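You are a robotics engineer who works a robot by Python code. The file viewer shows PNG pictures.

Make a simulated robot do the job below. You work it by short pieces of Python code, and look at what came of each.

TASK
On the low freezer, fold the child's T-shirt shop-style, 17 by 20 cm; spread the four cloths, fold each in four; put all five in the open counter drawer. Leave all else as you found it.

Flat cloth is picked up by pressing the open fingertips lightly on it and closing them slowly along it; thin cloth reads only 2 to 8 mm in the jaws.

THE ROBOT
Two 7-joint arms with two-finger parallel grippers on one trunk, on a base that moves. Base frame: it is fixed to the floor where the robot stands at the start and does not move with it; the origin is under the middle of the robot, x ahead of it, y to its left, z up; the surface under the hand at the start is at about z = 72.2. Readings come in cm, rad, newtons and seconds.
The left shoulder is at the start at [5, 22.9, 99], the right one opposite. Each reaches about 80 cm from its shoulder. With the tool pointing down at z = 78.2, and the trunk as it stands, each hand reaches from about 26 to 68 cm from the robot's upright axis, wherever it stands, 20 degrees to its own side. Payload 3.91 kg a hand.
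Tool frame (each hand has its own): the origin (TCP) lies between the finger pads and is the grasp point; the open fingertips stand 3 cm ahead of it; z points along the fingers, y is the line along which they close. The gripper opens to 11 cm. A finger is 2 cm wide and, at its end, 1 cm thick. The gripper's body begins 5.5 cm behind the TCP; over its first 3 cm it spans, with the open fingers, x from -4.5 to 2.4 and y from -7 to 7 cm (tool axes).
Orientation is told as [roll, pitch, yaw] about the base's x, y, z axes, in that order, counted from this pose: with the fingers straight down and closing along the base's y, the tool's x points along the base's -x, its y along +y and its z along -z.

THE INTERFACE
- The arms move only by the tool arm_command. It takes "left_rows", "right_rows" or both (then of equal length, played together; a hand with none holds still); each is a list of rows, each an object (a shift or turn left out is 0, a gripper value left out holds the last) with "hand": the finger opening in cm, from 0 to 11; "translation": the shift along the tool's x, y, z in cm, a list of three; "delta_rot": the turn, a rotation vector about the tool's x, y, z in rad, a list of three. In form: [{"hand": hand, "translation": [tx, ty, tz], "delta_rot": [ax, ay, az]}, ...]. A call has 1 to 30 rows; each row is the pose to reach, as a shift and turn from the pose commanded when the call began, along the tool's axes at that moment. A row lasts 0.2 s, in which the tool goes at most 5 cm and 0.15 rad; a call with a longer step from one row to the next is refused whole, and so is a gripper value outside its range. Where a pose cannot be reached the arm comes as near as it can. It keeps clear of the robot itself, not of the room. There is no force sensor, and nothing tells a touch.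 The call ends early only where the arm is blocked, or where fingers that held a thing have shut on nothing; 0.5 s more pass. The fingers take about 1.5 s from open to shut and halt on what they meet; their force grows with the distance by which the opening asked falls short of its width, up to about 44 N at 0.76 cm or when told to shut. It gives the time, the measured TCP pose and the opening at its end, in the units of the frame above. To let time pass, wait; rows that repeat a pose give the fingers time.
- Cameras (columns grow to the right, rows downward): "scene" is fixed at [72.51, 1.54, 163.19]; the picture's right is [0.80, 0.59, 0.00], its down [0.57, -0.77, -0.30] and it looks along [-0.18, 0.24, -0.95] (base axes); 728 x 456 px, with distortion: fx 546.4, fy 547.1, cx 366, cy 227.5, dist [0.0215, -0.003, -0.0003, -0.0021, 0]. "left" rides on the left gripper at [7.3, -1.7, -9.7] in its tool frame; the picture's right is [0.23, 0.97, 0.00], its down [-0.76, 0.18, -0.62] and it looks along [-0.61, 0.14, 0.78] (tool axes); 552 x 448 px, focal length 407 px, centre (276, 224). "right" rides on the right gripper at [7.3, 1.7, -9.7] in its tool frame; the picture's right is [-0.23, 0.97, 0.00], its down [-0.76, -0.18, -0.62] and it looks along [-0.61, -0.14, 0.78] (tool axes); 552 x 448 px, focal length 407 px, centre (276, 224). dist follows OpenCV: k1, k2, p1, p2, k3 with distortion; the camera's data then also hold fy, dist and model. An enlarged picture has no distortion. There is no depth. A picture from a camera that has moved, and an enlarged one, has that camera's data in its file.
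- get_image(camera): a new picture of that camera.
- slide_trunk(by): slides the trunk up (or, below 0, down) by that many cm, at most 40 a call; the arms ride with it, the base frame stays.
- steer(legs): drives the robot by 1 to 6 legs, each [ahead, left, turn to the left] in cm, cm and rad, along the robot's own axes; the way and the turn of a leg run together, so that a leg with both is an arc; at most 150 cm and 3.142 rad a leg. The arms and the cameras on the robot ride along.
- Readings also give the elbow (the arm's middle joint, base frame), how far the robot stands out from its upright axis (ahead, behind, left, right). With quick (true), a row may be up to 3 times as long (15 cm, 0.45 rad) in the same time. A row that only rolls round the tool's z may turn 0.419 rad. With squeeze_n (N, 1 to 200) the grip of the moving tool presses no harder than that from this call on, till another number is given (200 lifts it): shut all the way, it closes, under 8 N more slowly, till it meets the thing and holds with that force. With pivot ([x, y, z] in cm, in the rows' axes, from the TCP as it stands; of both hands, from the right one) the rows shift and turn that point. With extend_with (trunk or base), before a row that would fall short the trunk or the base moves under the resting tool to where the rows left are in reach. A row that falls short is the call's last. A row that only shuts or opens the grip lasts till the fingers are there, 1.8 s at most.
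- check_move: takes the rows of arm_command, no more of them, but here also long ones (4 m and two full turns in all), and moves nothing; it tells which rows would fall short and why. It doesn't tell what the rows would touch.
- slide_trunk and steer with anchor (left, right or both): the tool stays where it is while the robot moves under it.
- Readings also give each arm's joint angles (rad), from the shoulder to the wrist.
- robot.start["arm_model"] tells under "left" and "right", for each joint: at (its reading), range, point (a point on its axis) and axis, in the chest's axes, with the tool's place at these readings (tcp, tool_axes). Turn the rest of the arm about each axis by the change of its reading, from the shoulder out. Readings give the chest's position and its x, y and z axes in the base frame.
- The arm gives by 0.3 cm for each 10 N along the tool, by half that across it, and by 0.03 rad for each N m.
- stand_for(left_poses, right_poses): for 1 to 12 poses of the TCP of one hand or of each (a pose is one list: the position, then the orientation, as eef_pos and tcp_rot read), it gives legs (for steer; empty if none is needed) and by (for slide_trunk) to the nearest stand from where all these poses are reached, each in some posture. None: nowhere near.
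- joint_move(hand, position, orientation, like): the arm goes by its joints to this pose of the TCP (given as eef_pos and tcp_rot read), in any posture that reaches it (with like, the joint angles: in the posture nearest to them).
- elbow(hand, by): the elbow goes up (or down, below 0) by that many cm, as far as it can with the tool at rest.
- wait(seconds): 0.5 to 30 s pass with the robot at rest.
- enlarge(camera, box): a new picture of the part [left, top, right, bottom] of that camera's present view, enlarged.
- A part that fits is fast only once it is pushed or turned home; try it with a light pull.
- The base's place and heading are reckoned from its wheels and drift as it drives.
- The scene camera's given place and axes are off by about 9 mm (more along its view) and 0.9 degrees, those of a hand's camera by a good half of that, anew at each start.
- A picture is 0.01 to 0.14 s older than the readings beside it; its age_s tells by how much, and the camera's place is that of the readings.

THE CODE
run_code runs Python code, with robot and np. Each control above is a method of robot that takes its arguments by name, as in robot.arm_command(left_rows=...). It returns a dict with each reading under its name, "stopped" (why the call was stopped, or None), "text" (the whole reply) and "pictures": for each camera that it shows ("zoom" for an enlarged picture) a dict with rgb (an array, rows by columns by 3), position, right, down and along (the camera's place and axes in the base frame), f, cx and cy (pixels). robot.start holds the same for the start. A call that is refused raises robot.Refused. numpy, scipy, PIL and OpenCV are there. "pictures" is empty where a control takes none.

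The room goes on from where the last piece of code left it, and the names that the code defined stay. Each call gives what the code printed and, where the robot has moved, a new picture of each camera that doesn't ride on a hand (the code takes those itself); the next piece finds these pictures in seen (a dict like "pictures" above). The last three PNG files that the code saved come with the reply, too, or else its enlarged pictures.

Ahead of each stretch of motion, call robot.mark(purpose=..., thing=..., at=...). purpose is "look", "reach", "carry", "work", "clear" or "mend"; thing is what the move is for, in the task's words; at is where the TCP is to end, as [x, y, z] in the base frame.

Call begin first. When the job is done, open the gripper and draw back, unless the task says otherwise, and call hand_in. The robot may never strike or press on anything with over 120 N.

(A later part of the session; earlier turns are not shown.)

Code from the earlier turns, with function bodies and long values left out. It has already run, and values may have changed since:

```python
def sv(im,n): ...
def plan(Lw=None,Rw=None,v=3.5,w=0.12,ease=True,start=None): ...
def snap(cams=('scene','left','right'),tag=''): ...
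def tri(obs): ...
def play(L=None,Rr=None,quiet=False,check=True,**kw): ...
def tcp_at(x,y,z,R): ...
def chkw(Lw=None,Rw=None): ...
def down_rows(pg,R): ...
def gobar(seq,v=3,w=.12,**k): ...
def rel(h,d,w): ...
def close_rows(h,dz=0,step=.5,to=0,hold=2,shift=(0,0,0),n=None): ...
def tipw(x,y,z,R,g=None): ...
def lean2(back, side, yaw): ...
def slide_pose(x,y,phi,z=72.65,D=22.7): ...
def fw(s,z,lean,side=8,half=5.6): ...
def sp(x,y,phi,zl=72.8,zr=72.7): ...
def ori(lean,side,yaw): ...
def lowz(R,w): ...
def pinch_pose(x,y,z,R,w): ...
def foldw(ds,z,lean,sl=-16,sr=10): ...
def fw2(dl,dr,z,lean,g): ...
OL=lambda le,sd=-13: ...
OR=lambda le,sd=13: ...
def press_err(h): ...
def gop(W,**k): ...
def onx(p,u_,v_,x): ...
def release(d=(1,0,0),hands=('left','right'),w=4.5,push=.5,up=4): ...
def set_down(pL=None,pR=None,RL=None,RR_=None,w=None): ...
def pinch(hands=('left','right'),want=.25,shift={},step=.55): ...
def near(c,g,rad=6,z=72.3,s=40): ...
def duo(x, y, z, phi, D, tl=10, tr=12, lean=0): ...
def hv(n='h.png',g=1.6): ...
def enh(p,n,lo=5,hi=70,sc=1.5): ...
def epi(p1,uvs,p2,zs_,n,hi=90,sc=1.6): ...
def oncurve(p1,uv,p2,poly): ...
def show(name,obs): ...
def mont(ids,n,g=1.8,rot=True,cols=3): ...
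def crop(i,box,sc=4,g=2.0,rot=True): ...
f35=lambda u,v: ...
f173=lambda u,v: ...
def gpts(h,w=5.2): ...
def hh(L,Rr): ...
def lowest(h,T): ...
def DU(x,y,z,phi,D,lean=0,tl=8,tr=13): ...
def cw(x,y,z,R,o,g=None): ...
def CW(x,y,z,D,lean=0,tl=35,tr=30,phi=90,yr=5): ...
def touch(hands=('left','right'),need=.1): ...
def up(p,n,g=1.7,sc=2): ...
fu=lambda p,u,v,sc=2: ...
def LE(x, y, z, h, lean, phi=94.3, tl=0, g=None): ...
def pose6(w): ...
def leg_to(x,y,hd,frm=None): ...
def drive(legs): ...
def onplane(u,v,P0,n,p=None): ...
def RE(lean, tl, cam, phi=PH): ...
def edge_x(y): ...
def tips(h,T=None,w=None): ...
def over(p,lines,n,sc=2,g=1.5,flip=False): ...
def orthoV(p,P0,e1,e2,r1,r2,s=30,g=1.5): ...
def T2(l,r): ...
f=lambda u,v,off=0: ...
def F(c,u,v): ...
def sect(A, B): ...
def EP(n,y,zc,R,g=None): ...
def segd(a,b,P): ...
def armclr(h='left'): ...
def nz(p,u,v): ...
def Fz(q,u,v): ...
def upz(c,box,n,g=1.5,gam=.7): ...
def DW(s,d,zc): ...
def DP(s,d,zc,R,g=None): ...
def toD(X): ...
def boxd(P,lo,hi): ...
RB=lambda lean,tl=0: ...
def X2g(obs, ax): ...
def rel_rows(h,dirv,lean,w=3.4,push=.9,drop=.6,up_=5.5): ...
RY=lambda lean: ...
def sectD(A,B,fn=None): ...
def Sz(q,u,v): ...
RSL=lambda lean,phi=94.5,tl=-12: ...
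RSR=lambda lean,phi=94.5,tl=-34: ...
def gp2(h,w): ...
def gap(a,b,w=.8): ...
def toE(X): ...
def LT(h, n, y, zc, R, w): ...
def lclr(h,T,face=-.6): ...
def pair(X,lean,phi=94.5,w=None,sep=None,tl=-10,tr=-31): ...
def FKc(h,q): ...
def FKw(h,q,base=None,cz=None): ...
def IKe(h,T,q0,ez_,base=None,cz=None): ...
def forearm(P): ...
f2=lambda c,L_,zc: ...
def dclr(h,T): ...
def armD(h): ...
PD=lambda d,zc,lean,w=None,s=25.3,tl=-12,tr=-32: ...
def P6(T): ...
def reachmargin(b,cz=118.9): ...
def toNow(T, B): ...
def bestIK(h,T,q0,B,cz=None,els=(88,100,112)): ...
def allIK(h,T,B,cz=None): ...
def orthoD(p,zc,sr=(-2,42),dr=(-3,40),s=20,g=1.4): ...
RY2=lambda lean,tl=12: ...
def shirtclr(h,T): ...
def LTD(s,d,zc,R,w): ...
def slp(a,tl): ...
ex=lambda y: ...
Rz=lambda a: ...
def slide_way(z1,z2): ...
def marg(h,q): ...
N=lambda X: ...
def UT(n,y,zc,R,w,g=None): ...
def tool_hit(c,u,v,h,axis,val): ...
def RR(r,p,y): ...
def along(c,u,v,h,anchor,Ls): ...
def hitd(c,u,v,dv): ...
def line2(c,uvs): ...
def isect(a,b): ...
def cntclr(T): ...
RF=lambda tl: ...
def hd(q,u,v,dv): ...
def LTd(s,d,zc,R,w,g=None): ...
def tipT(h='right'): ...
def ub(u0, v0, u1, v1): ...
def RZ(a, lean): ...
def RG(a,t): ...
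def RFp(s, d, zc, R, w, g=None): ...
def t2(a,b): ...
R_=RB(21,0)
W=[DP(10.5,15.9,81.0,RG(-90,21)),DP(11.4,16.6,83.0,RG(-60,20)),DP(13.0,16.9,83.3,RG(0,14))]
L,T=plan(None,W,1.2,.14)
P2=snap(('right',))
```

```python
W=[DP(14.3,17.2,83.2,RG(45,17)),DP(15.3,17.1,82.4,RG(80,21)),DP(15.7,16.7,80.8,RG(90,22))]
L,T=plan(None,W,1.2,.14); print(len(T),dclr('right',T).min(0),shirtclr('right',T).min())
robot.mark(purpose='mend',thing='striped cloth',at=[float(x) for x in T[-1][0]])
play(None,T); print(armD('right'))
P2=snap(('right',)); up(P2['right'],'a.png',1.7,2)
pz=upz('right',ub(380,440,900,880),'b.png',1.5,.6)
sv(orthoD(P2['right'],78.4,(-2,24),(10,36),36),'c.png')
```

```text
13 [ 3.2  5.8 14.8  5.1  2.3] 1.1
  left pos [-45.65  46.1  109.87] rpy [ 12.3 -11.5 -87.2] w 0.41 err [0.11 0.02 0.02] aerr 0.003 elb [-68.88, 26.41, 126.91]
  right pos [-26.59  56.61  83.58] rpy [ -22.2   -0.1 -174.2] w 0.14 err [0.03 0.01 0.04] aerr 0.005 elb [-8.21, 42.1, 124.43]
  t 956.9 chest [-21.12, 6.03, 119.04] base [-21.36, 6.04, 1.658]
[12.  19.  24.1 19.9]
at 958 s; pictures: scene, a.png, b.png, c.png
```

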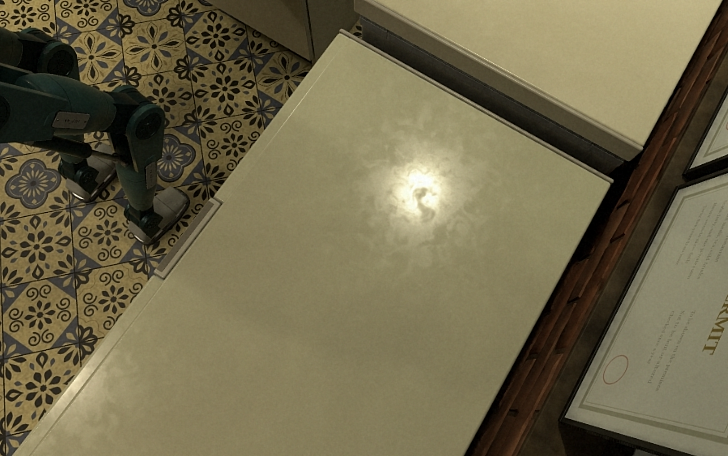

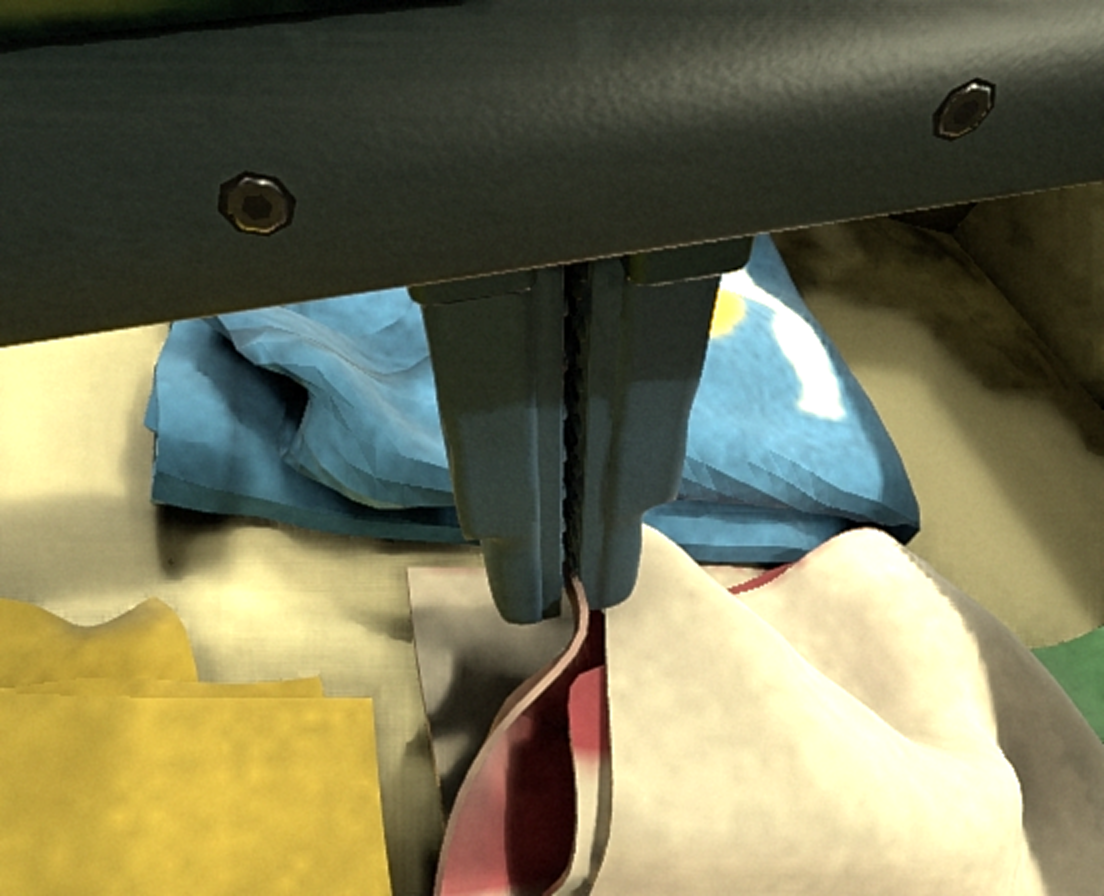

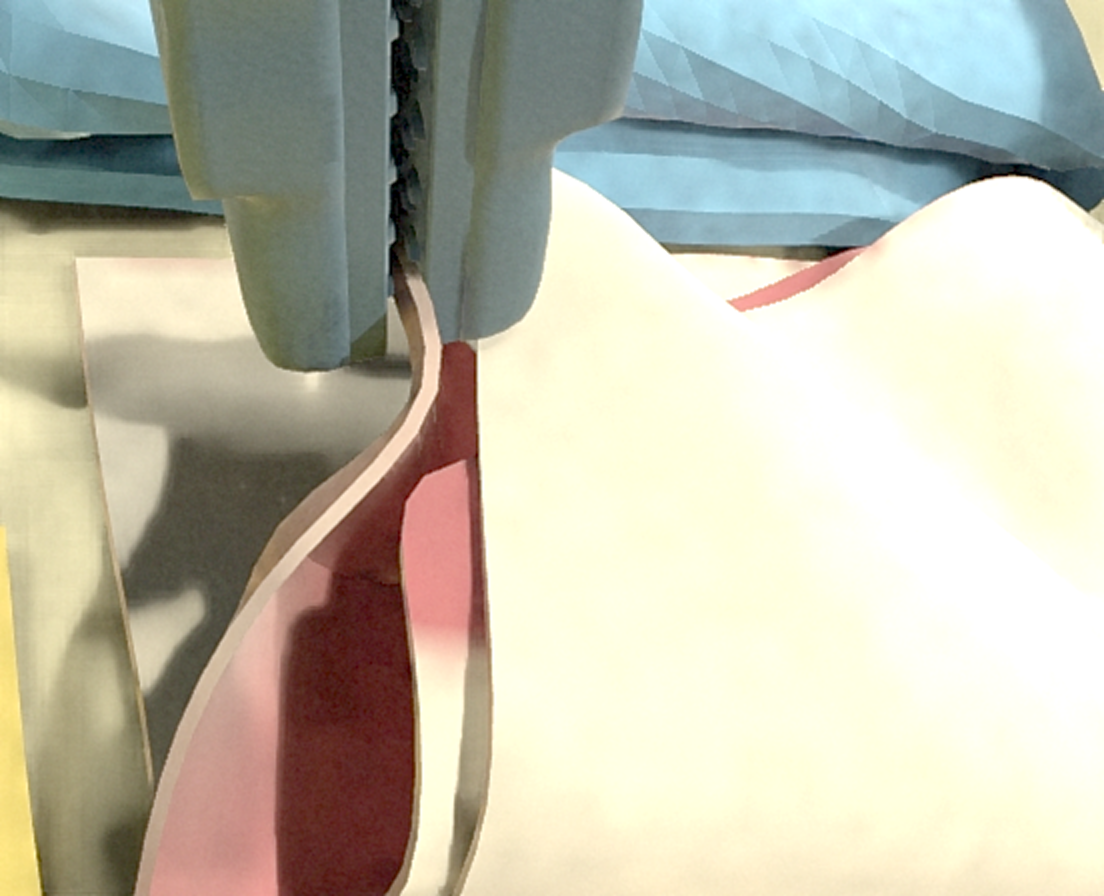

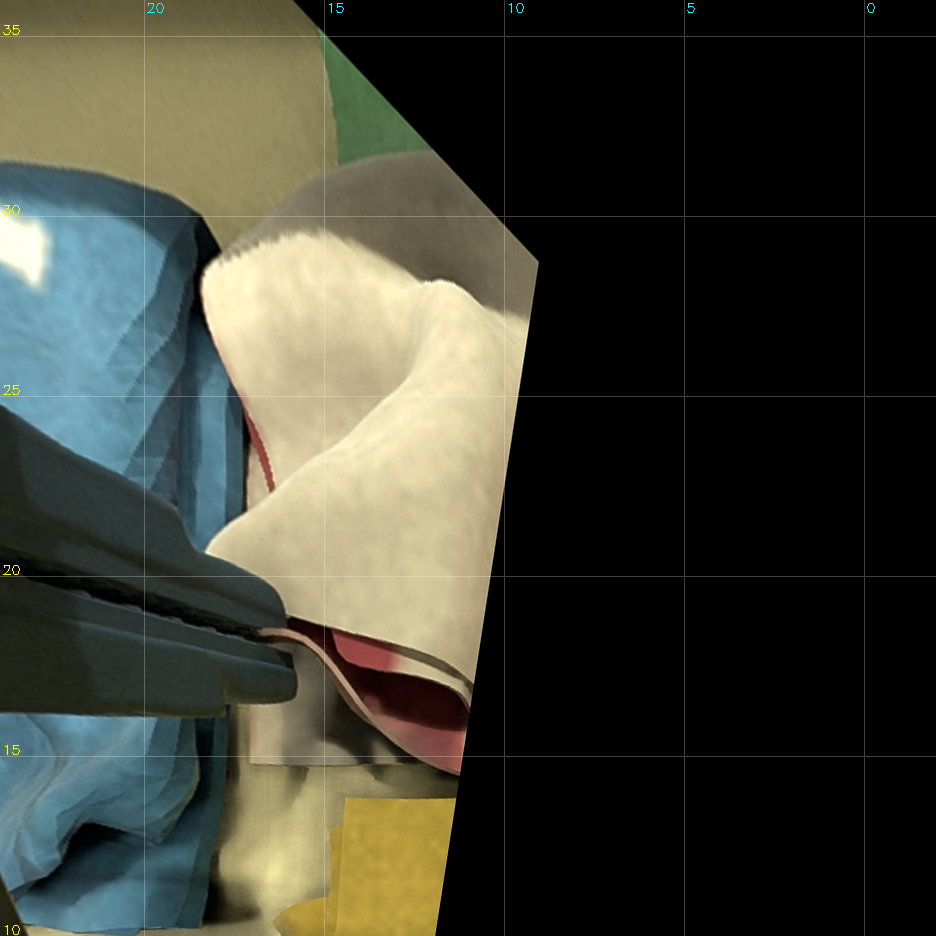

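```python
R_=RG(90,26)
W=[LTd(16.0,16.1,80.0,RG(90,24),.14),LTd(16.15,15.7,79.35,R_,.14)]
L,T=plan(None,W,.7,.14); print(len(T),dclr('right',T).min(0),shirtclr('right',T).min())
robot.mark(purpose='mend',thing='striped cloth',at=[float(x) for x in T[-1][0]])
play(None,T); print(armD('right'),press_err('right'))
P2=snap(('right',)); up(P2['right'],'a.png',1.7,2)
pz=upz('right',ub(380,440,900,880),'b.png',1.2,.8)
sv(orthoD(P2['right'],78.4,(-2,24),(10,36),36),'c.png')
```

```text
4 [ 2.7  6.1 16.3  7.9  0.8] 0.4
  left pos [-45.67  46.09 109.83] rpy [ 12.3 -11.6 -87.1] w 0.41 err [ 0.09  0.01 -0.02] aerr 0.002 elb [-68.9, 26.4, 126.79]
  right pos [-26.97  55.47  82.05] rpy [ -25.9    0.1 -174.1] w 0.14 err [-0.02  0.03  0.02] aerr 0.003 elb [-7.4, 42.7, 122.22]
  t 958.7 chest [-21.13, 6.03, 119.0] base [-21.36, 6.04, 1.658]
[ 9.  18.1 22.8 21.7] 0.017871583142238023
at 959 s; pictures: scene, a.png, b.png, c.png
```

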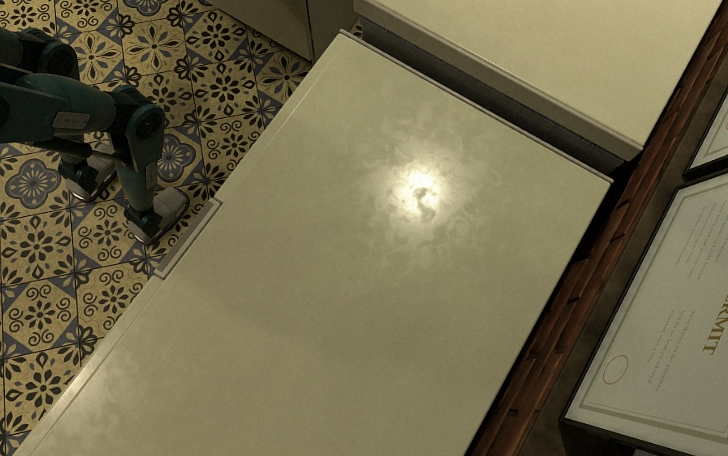

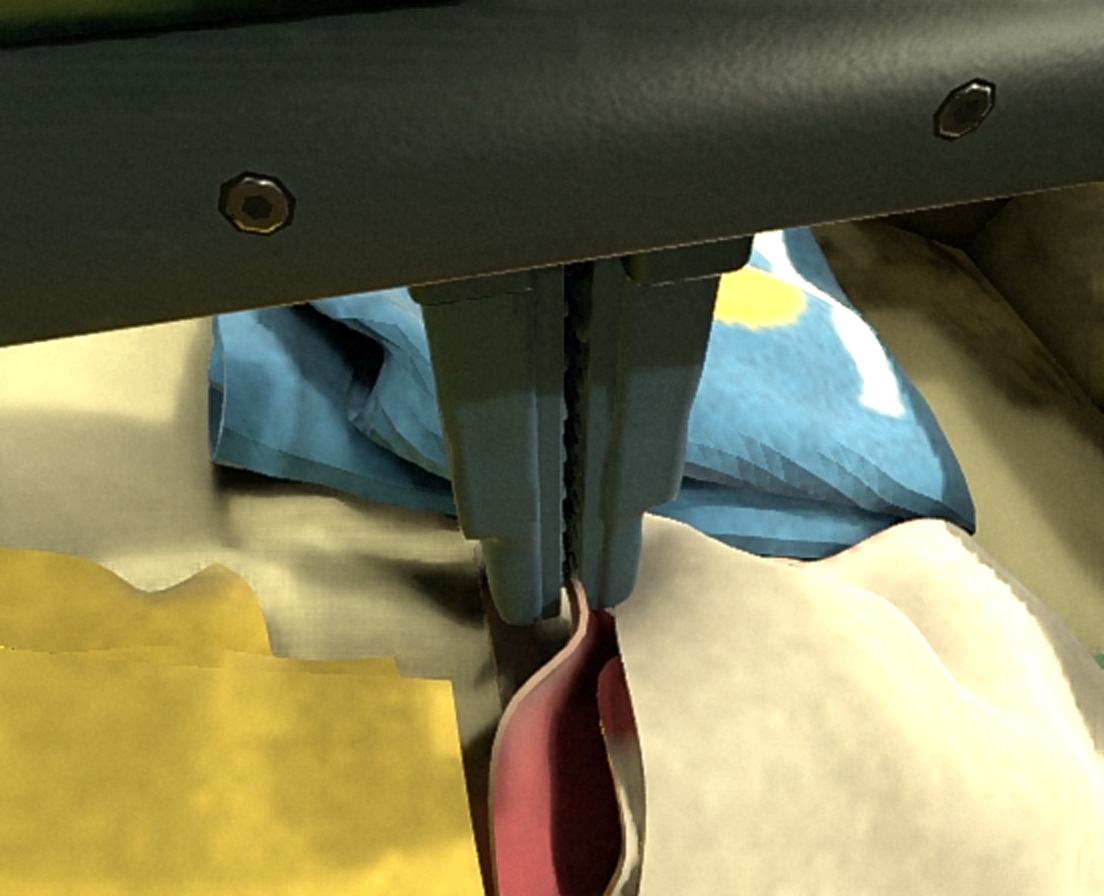

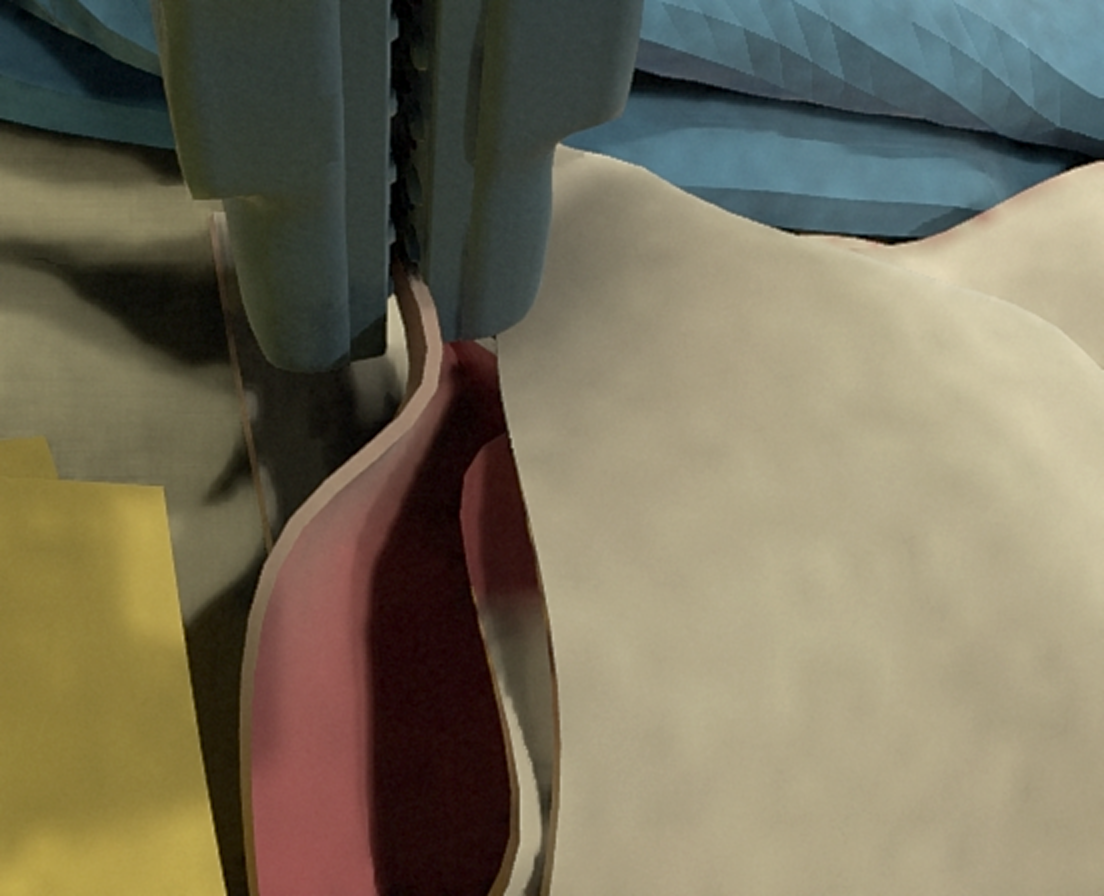

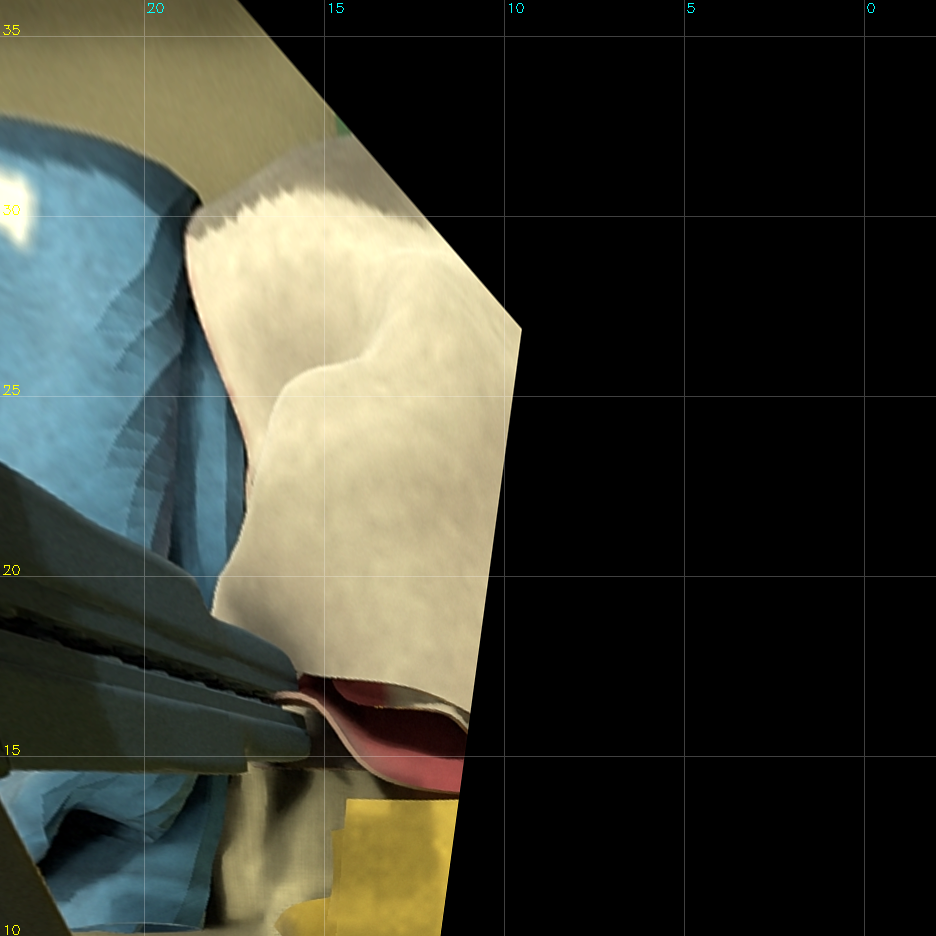

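```python
R_=RG(90,26)
T=[LTd(16.15,15.2,79.35,R_,1.2,1.2),LTd(16.15,14.7,79.5,R_,1.7,1.7),LTd(16.1,14.3,80.2,R_,1.8,1.8),LTd(16.0,14.1,81.4,R_,1.8,1.8)]
print(len(T),dclr('right',T).min(0),shirtclr('right',T).min())
robot.mark(purpose='clear',thing='striped cloth',at=[float(x) for x in DP(11.5,17.5,87,RG(0,15))[0]])
play(None,T); print(armD('right'))
Pc=snap(('right',))['right']; up(Pc,'c.png',1.5,2)
W=[DP(15.3,15.6,84.5,RG(75,24),2.2),DP(12.0,17.0,87,RG(0,15),3.5)]
L,T=plan(None,W,1.5,.14); print(len(T),dclr('right',T).min(0)); play(None,T)
P2=snap(('right',)); up(P2['right'],'a.png',1.5,2)
sv(orthoD(P2['right'],78.8,(-2,24),(10,36),36,1.2),'b.png')
```

```text
4 [ 1.9  6.3 16.4  9.5  0.9] 0.4
  left pos [-45.67  46.08 109.83] rpy [ 12.3 -11.5 -87.1] w 0.41 err [ 0.09  0.   -0.02] aerr 0.001 elb [-68.91, 26.29, 126.79]
  right pos [-26.72  54.64  84.5 ] rpy [ -25.9    0.1 -174. ] w 1.75 err [-0.01  0.04  0.05] aerr 0.003 elb [-4.6, 43.32, 122.61]
  t 959.9 chest [-21.11, 6.06, 118.96] base [-21.36, 6.04, 1.658]
[10.7 19.3 24.  23. ]
13 [ 2.   6.4 15.1  6.6  3.5]
  left pos [-45.67  46.08 109.84] rpy [ 12.3 -11.5 -87.1] w 0.41 err [ 0.09  0.   -0.01] aerr 0.001 elb [-68.9, 26.41, 126.79]
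  right pos [-23.01  57.64  89.89] rpy [ -0.2 -15.2  95.9] w 3.35 err [-0.    0.01  0.04] aerr 0.006 elb [2.08, 43.8, 122.91]
  t 962.8 chest [-21.1, 6.04, 118.99] base [-21.36, 6.04, 1.658]
at 963 s; pictures: scene, c.png, a.png, b.png
```

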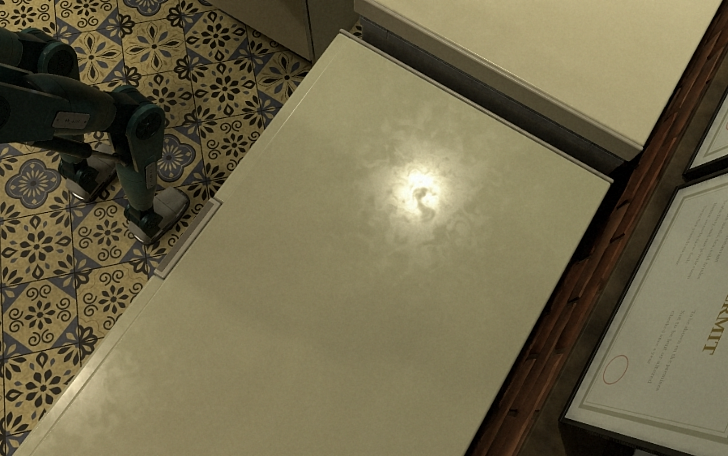

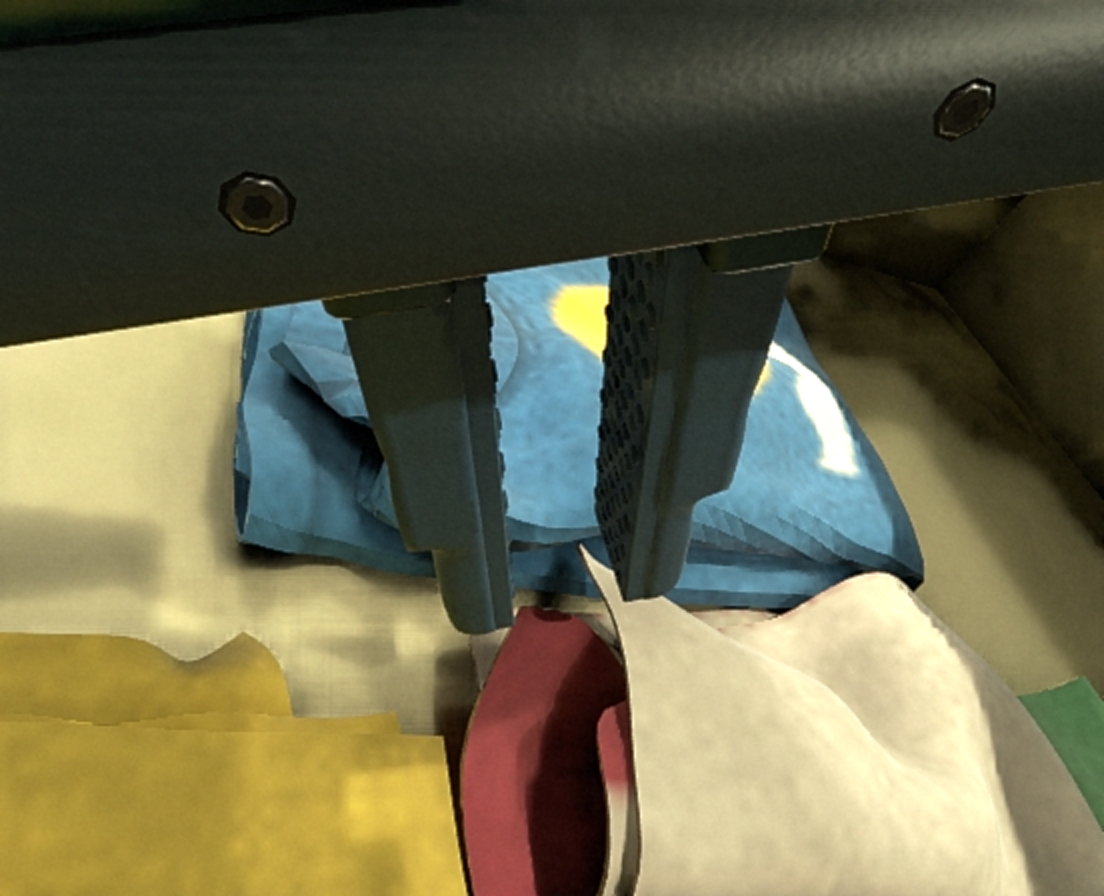

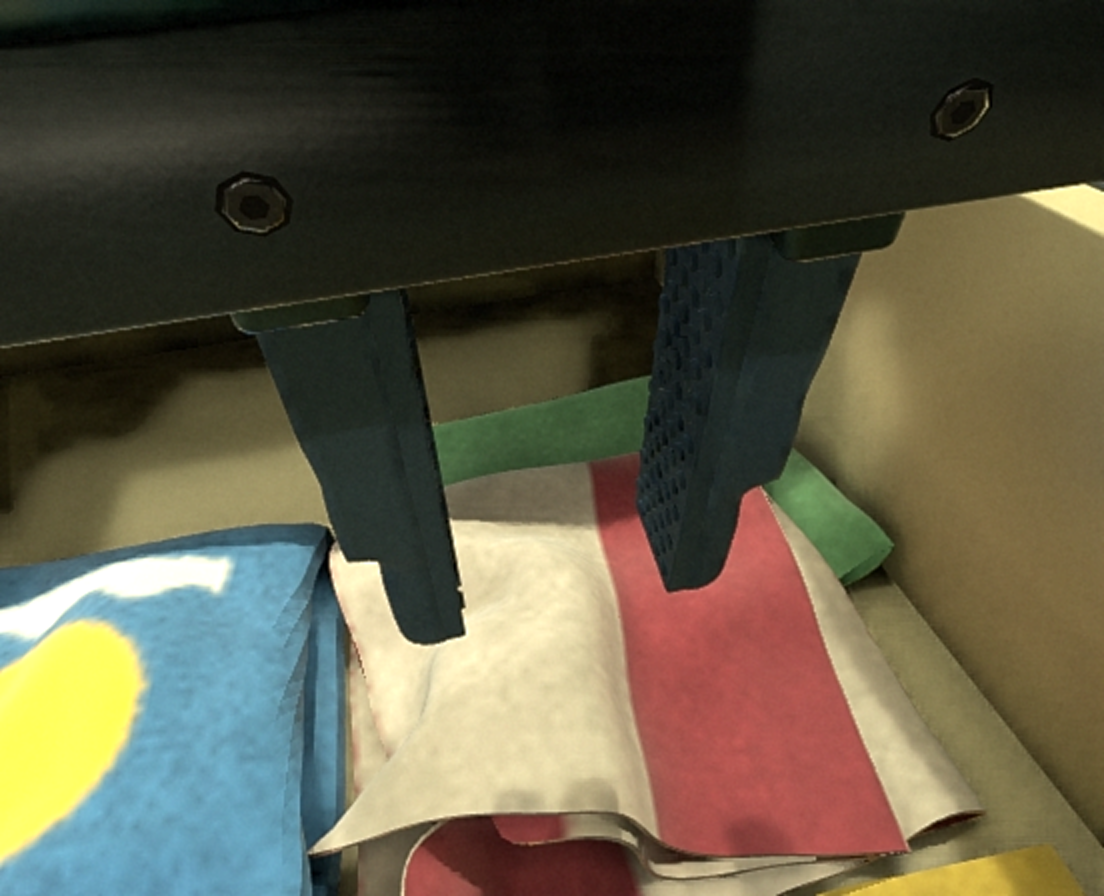

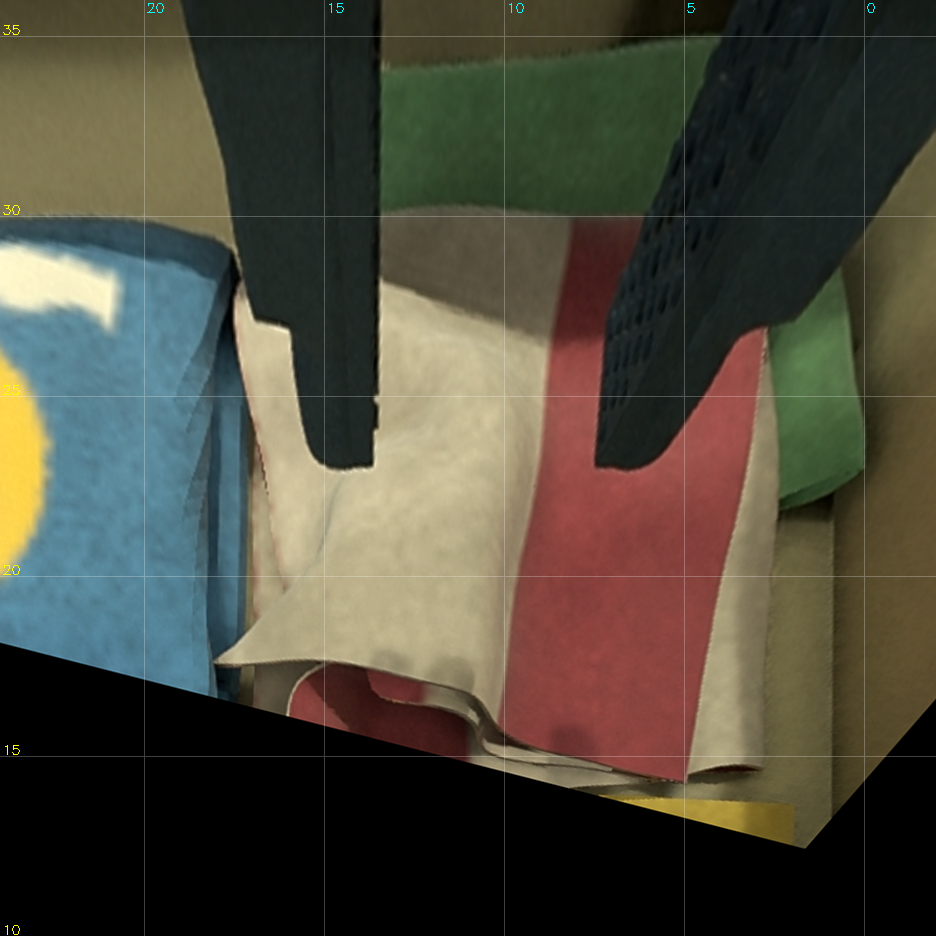

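```python
W=[DP(12.0,13.6,85.3,RG(0,12),6.0)]
L,T=plan(None,W,1.5,.14); print(len(T),dclr('right',T).min(0))
assert dclr('right',T).min(0)[:4].min()>1.0
robot.mark(purpose='look',thing='striped cloth',at=[float(x) for x in T[-1][0]])
play(None,T)
Pd=P2['right']
P2=snap(('right',)); up(P2['right'],'a.png',1.5,2)
pz=upz('right',ub(300,560,760,894),'b.png',1.5,.6)
sv(orthoD(P2['right'],78.8,(-2,24),(10,36),36,1.2),'c.png')
```

```text
4 [ 3.   5.5 18.4  8.9  7.2]
  left pos [-45.67  46.09 109.85] rpy [ 12.3 -11.5 -87.1] w 0.41 err [0.09 0.01 0.  ] aerr 0.001 elb [-68.91, 26.39, 126.91]
  right pos [-22.63  54.4   88.16] rpy [  0.1 -12.   95.9] w 6.03 err [ 0.04  0.01 -0.03] aerr 0.002 elb [2.6, 43.9, 122.3]
  t 964.1 chest [-21.1, 6.05, 118.99] base [-21.36, 6.04, 1.658]
at 964 s; pictures: scene, a.png, b.png, c.png
```

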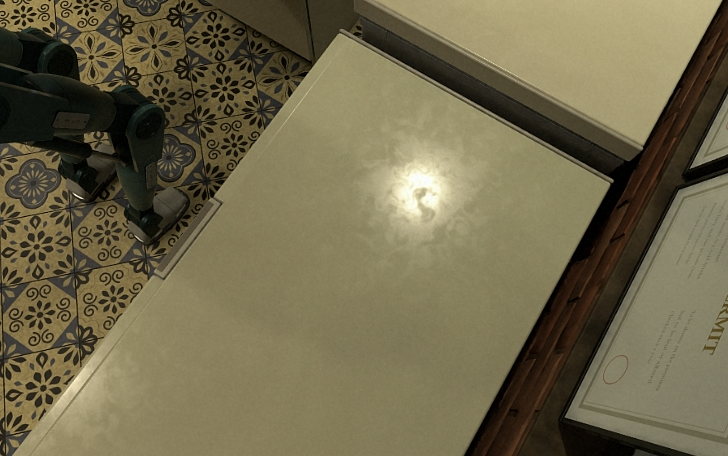

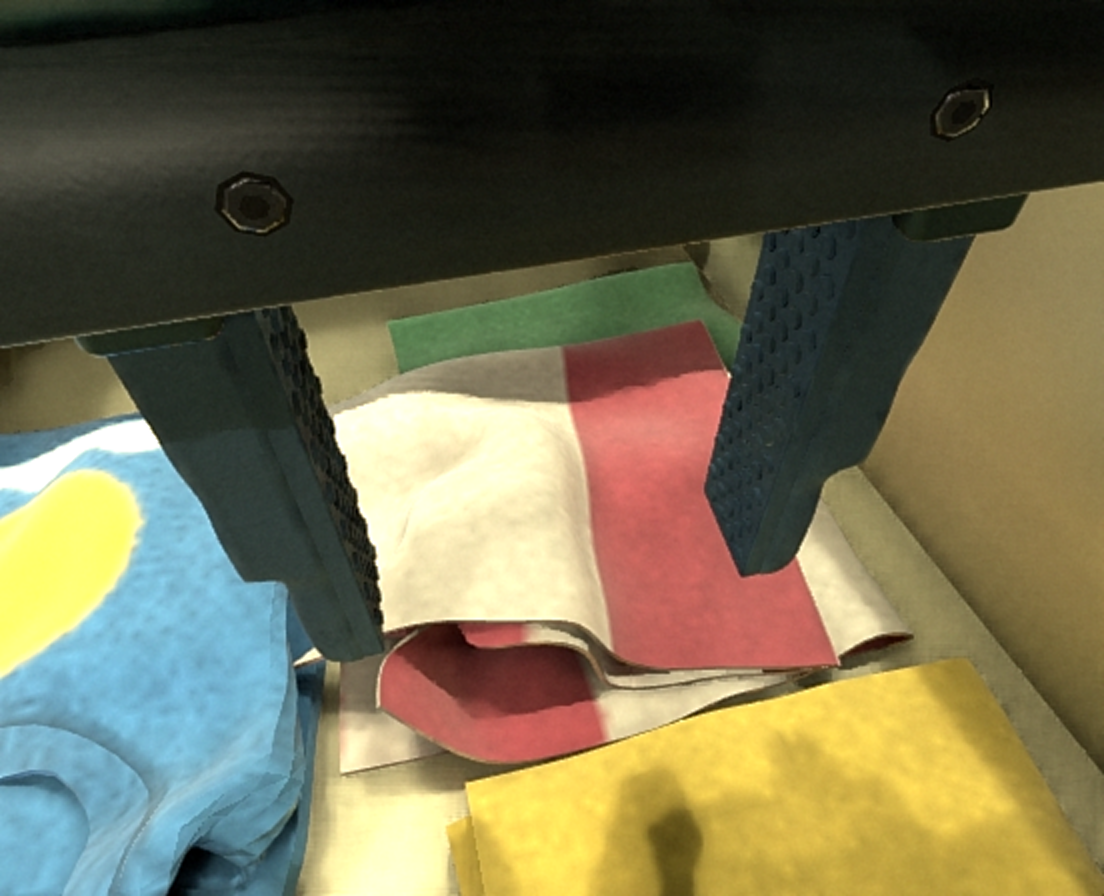

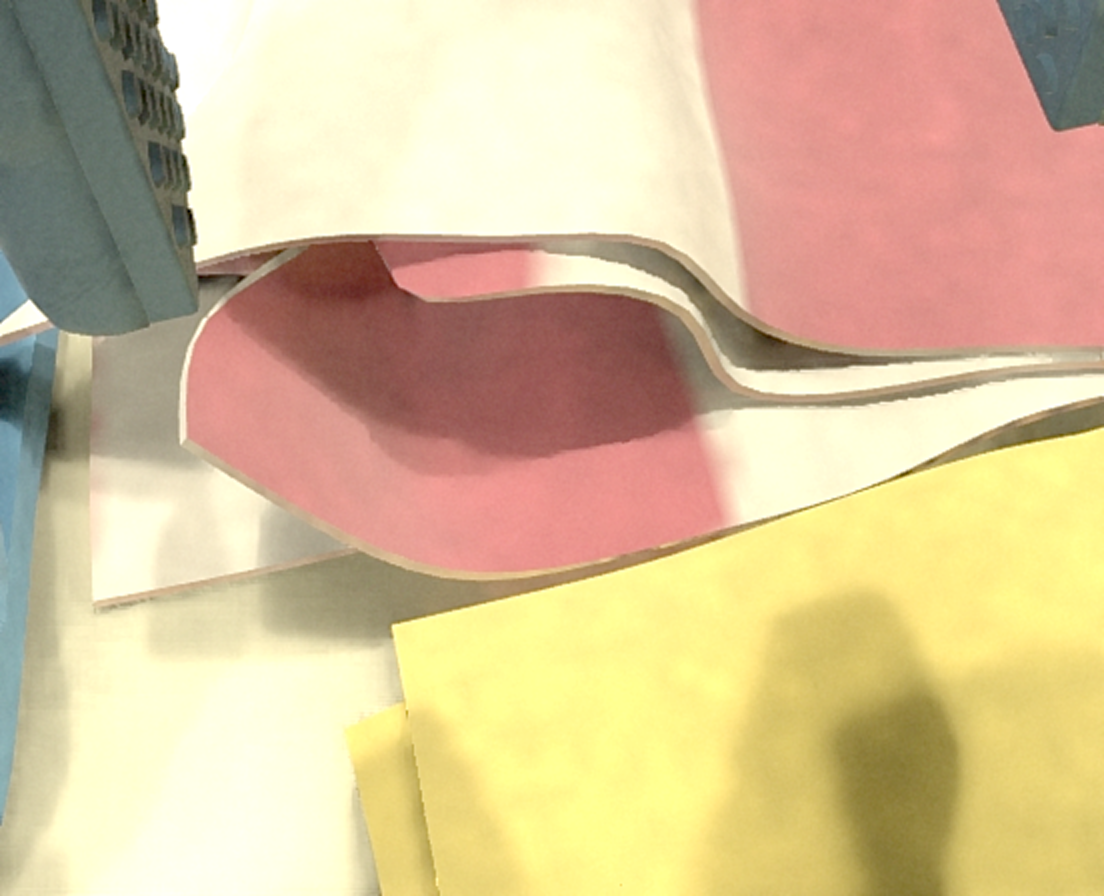

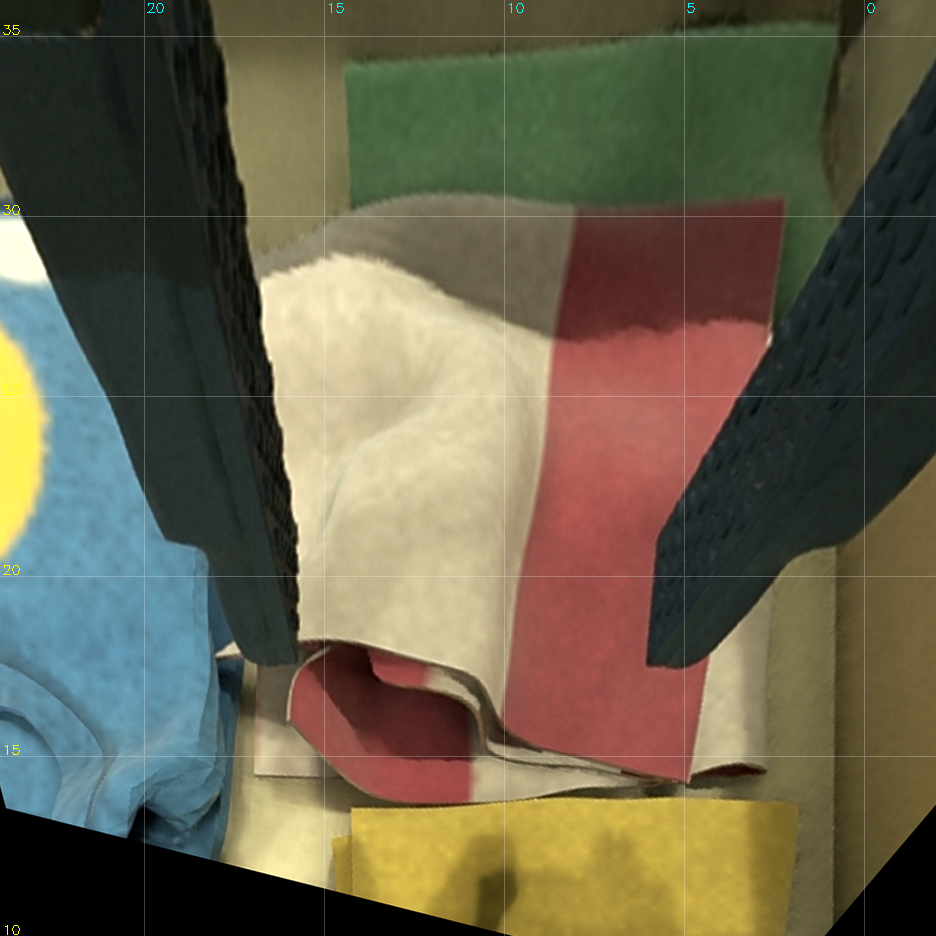

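```python
Pe=P2['right']
for nm,a,b in(('l2k',(500,838),(472,644)),('l2b',(567,817),(525,628)),('l1c',(310,853),(295,664)),('foldc',(907,852),(838,665)),('lowc',(985,814),(913,636))):
    X,e=tri([F(Pd,*a),F(Pe,*b)]); print(nm,np.round(toD(X),2),e)
W=[DP(12.2,15.2,84.4,RG(-45,20),4.5),LTd(12.2,14.6,81.6,RB(27,0),3.8,3.8),LTd(12.2,15.0,80.0,RB(26,0),3.8,3.8)]
L,T=plan(None,W,1.4,.14); print(len(T),dclr('right',T).min(0))
robot.mark(purpose='mend',thing='striped cloth',at=[float(x) for x in T[-1][0]])
play(None,T); print(armD('right'))
P2=snap(('right',)); up(P2['right'],'a.png',1.5,2)
pz=upz('right',ub(380,440,900,880),'b.png',1.3,.7)
sv(orthoD(P2['right'],78.8,(-2,24),(10,36),36,1.2),'c.png')
```

```text
l2k [13.55 15.54 80.86] [0.09, 0.09]
l2b [12.21 15.56 80.99] [0.0, 0.0]
l1c [17.69 16.71 80.03] [0.03, 0.03]
foldc [ 4.96 13.91 79.14] [0.05, 0.05]
lowc [ 2.67 14.33 78.95] [0.06, 0.06]
14 [ 2.5  4.1 15.4  7.6  1.6]
  left pos [-45.66  46.09 109.86] rpy [ 12.3 -11.5 -87.2] w 0.41 err [0.1  0.01 0.01] aerr 0.003 elb [-68.93, 26.32, 126.51]
  right pos [-23.09  56.84  83.49] rpy [26.2  0.   6.1] w 3.73 err [0.03 0.05 0.01] aerr 0.005 elb [3.01, 43.89, 116.32]
  t 967.3 chest [-21.12, 6.04, 118.45] base [-21.36, 6.04, 1.658]
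[10.6 15.1 27.1 21.1]
at 967 s; pictures: scene, a.png, b.png, c.png
```

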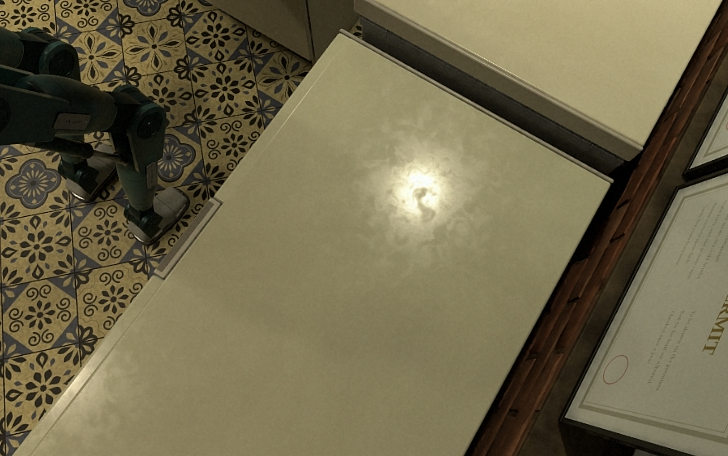

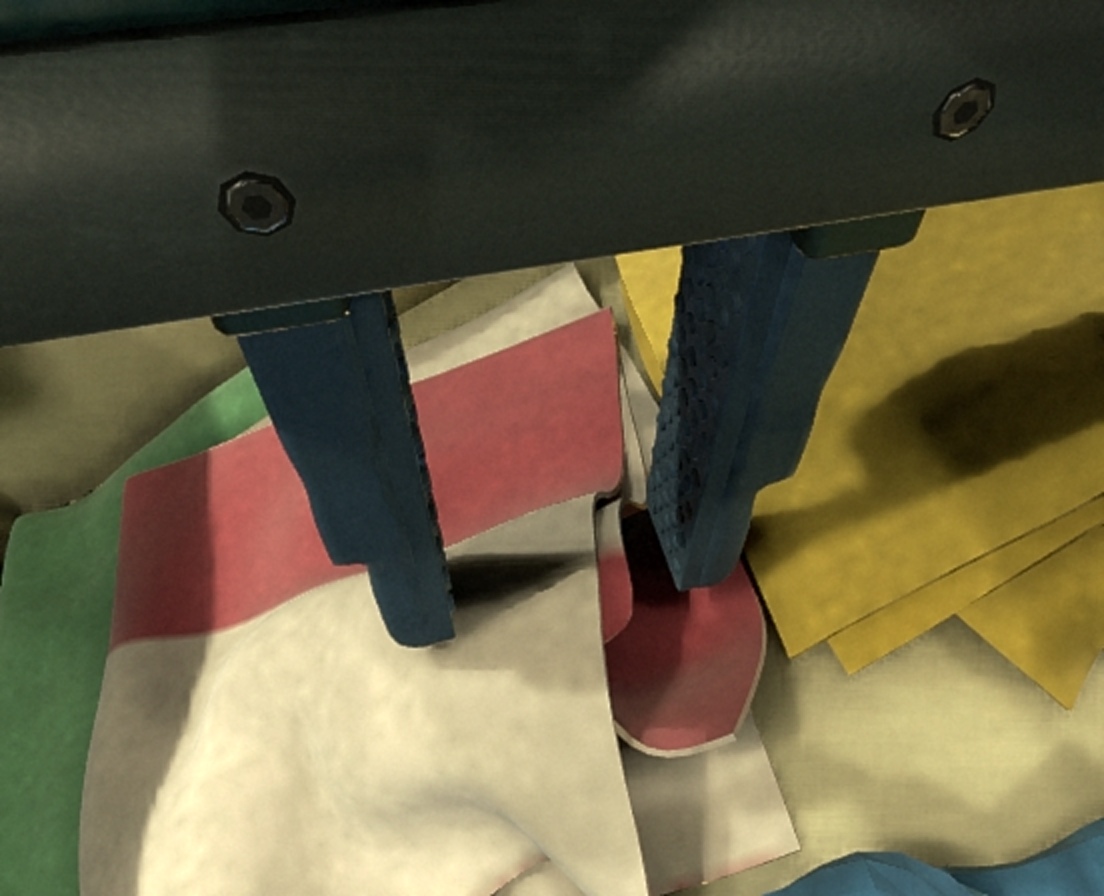

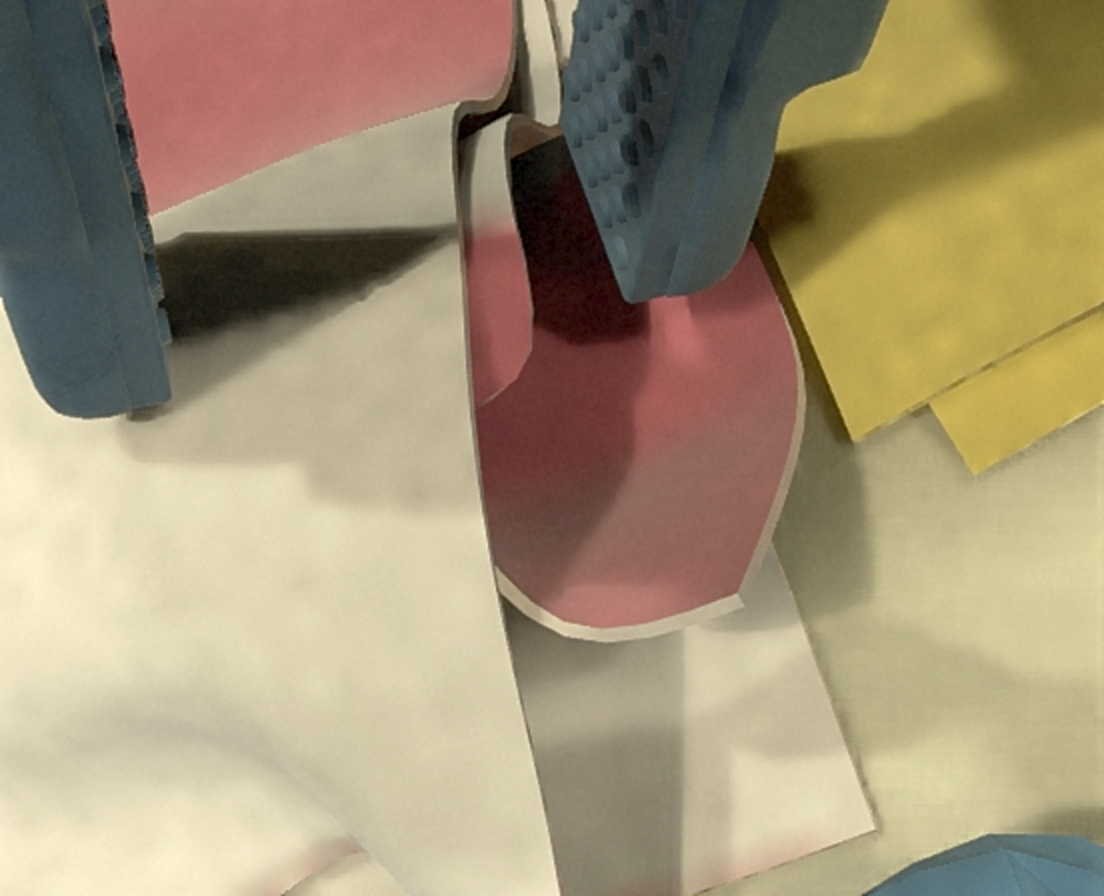

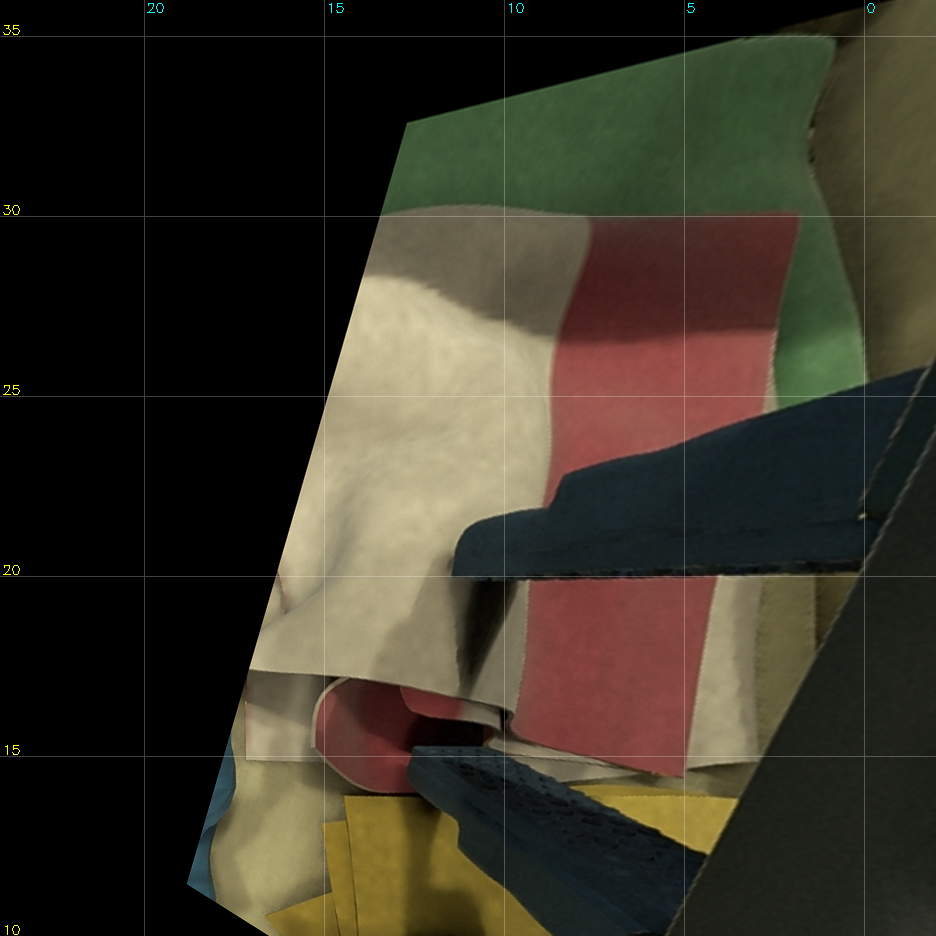

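```python
R_=RB(27,0)
T=[LTd(12.0,15.5,79.7,R_,4.4,4.4),LTd(11.9,16.2,79.7,R_,4.4,4.4),LTd(11.85,16.8,79.75,R_,4.2,4.2),LTd(11.85,17.2,79.85,R_,3.6,3.6)]+[LTd(11.85,17.4,79.9,R_,w,w) for w in(2.7,1.8,1.0,.5)]+[LTd(11.85,17.4,79.9,R_,.25,0)]*3
print(dclr('right',T).min(0))
robot.mark(purpose='mend',thing='striped cloth',at=[float(x) for x in T[-1][0]])
play(None,T); print(armD('right'),press_err('right'),tipT())
P2=snap(('right',)); up(P2['right'],'a.png',1.5,2)
pz=upz('right',ub(380,440,900,880),'b.png',1.3,.7)
```

```text
[ 4.3  7.2 15.7  6.5  1.3]
  left pos [-45.67  46.09 109.85] rpy [ 12.3 -11.5 -87.1] w 0.41 err [0.09 0.01 0.  ] aerr 0.002 elb [-68.93, 26.32, 126.51]
  right pos [-22.84  57.69  82.61] rpy [27.1  0.   6.1] w 0.31 err [0.01 0.11 0.02] aerr 0.002 elb [3.0, 43.92, 115.61]
  t 969.7 chest [-21.12, 6.04, 118.45] base [-21.36, 6.04, 1.658]
[10.2 14.2 27.  20.4] 0.024781941176868827 [11.83 17.49 79.91]
at 970 s; pictures: scene, a.png, b.png
```

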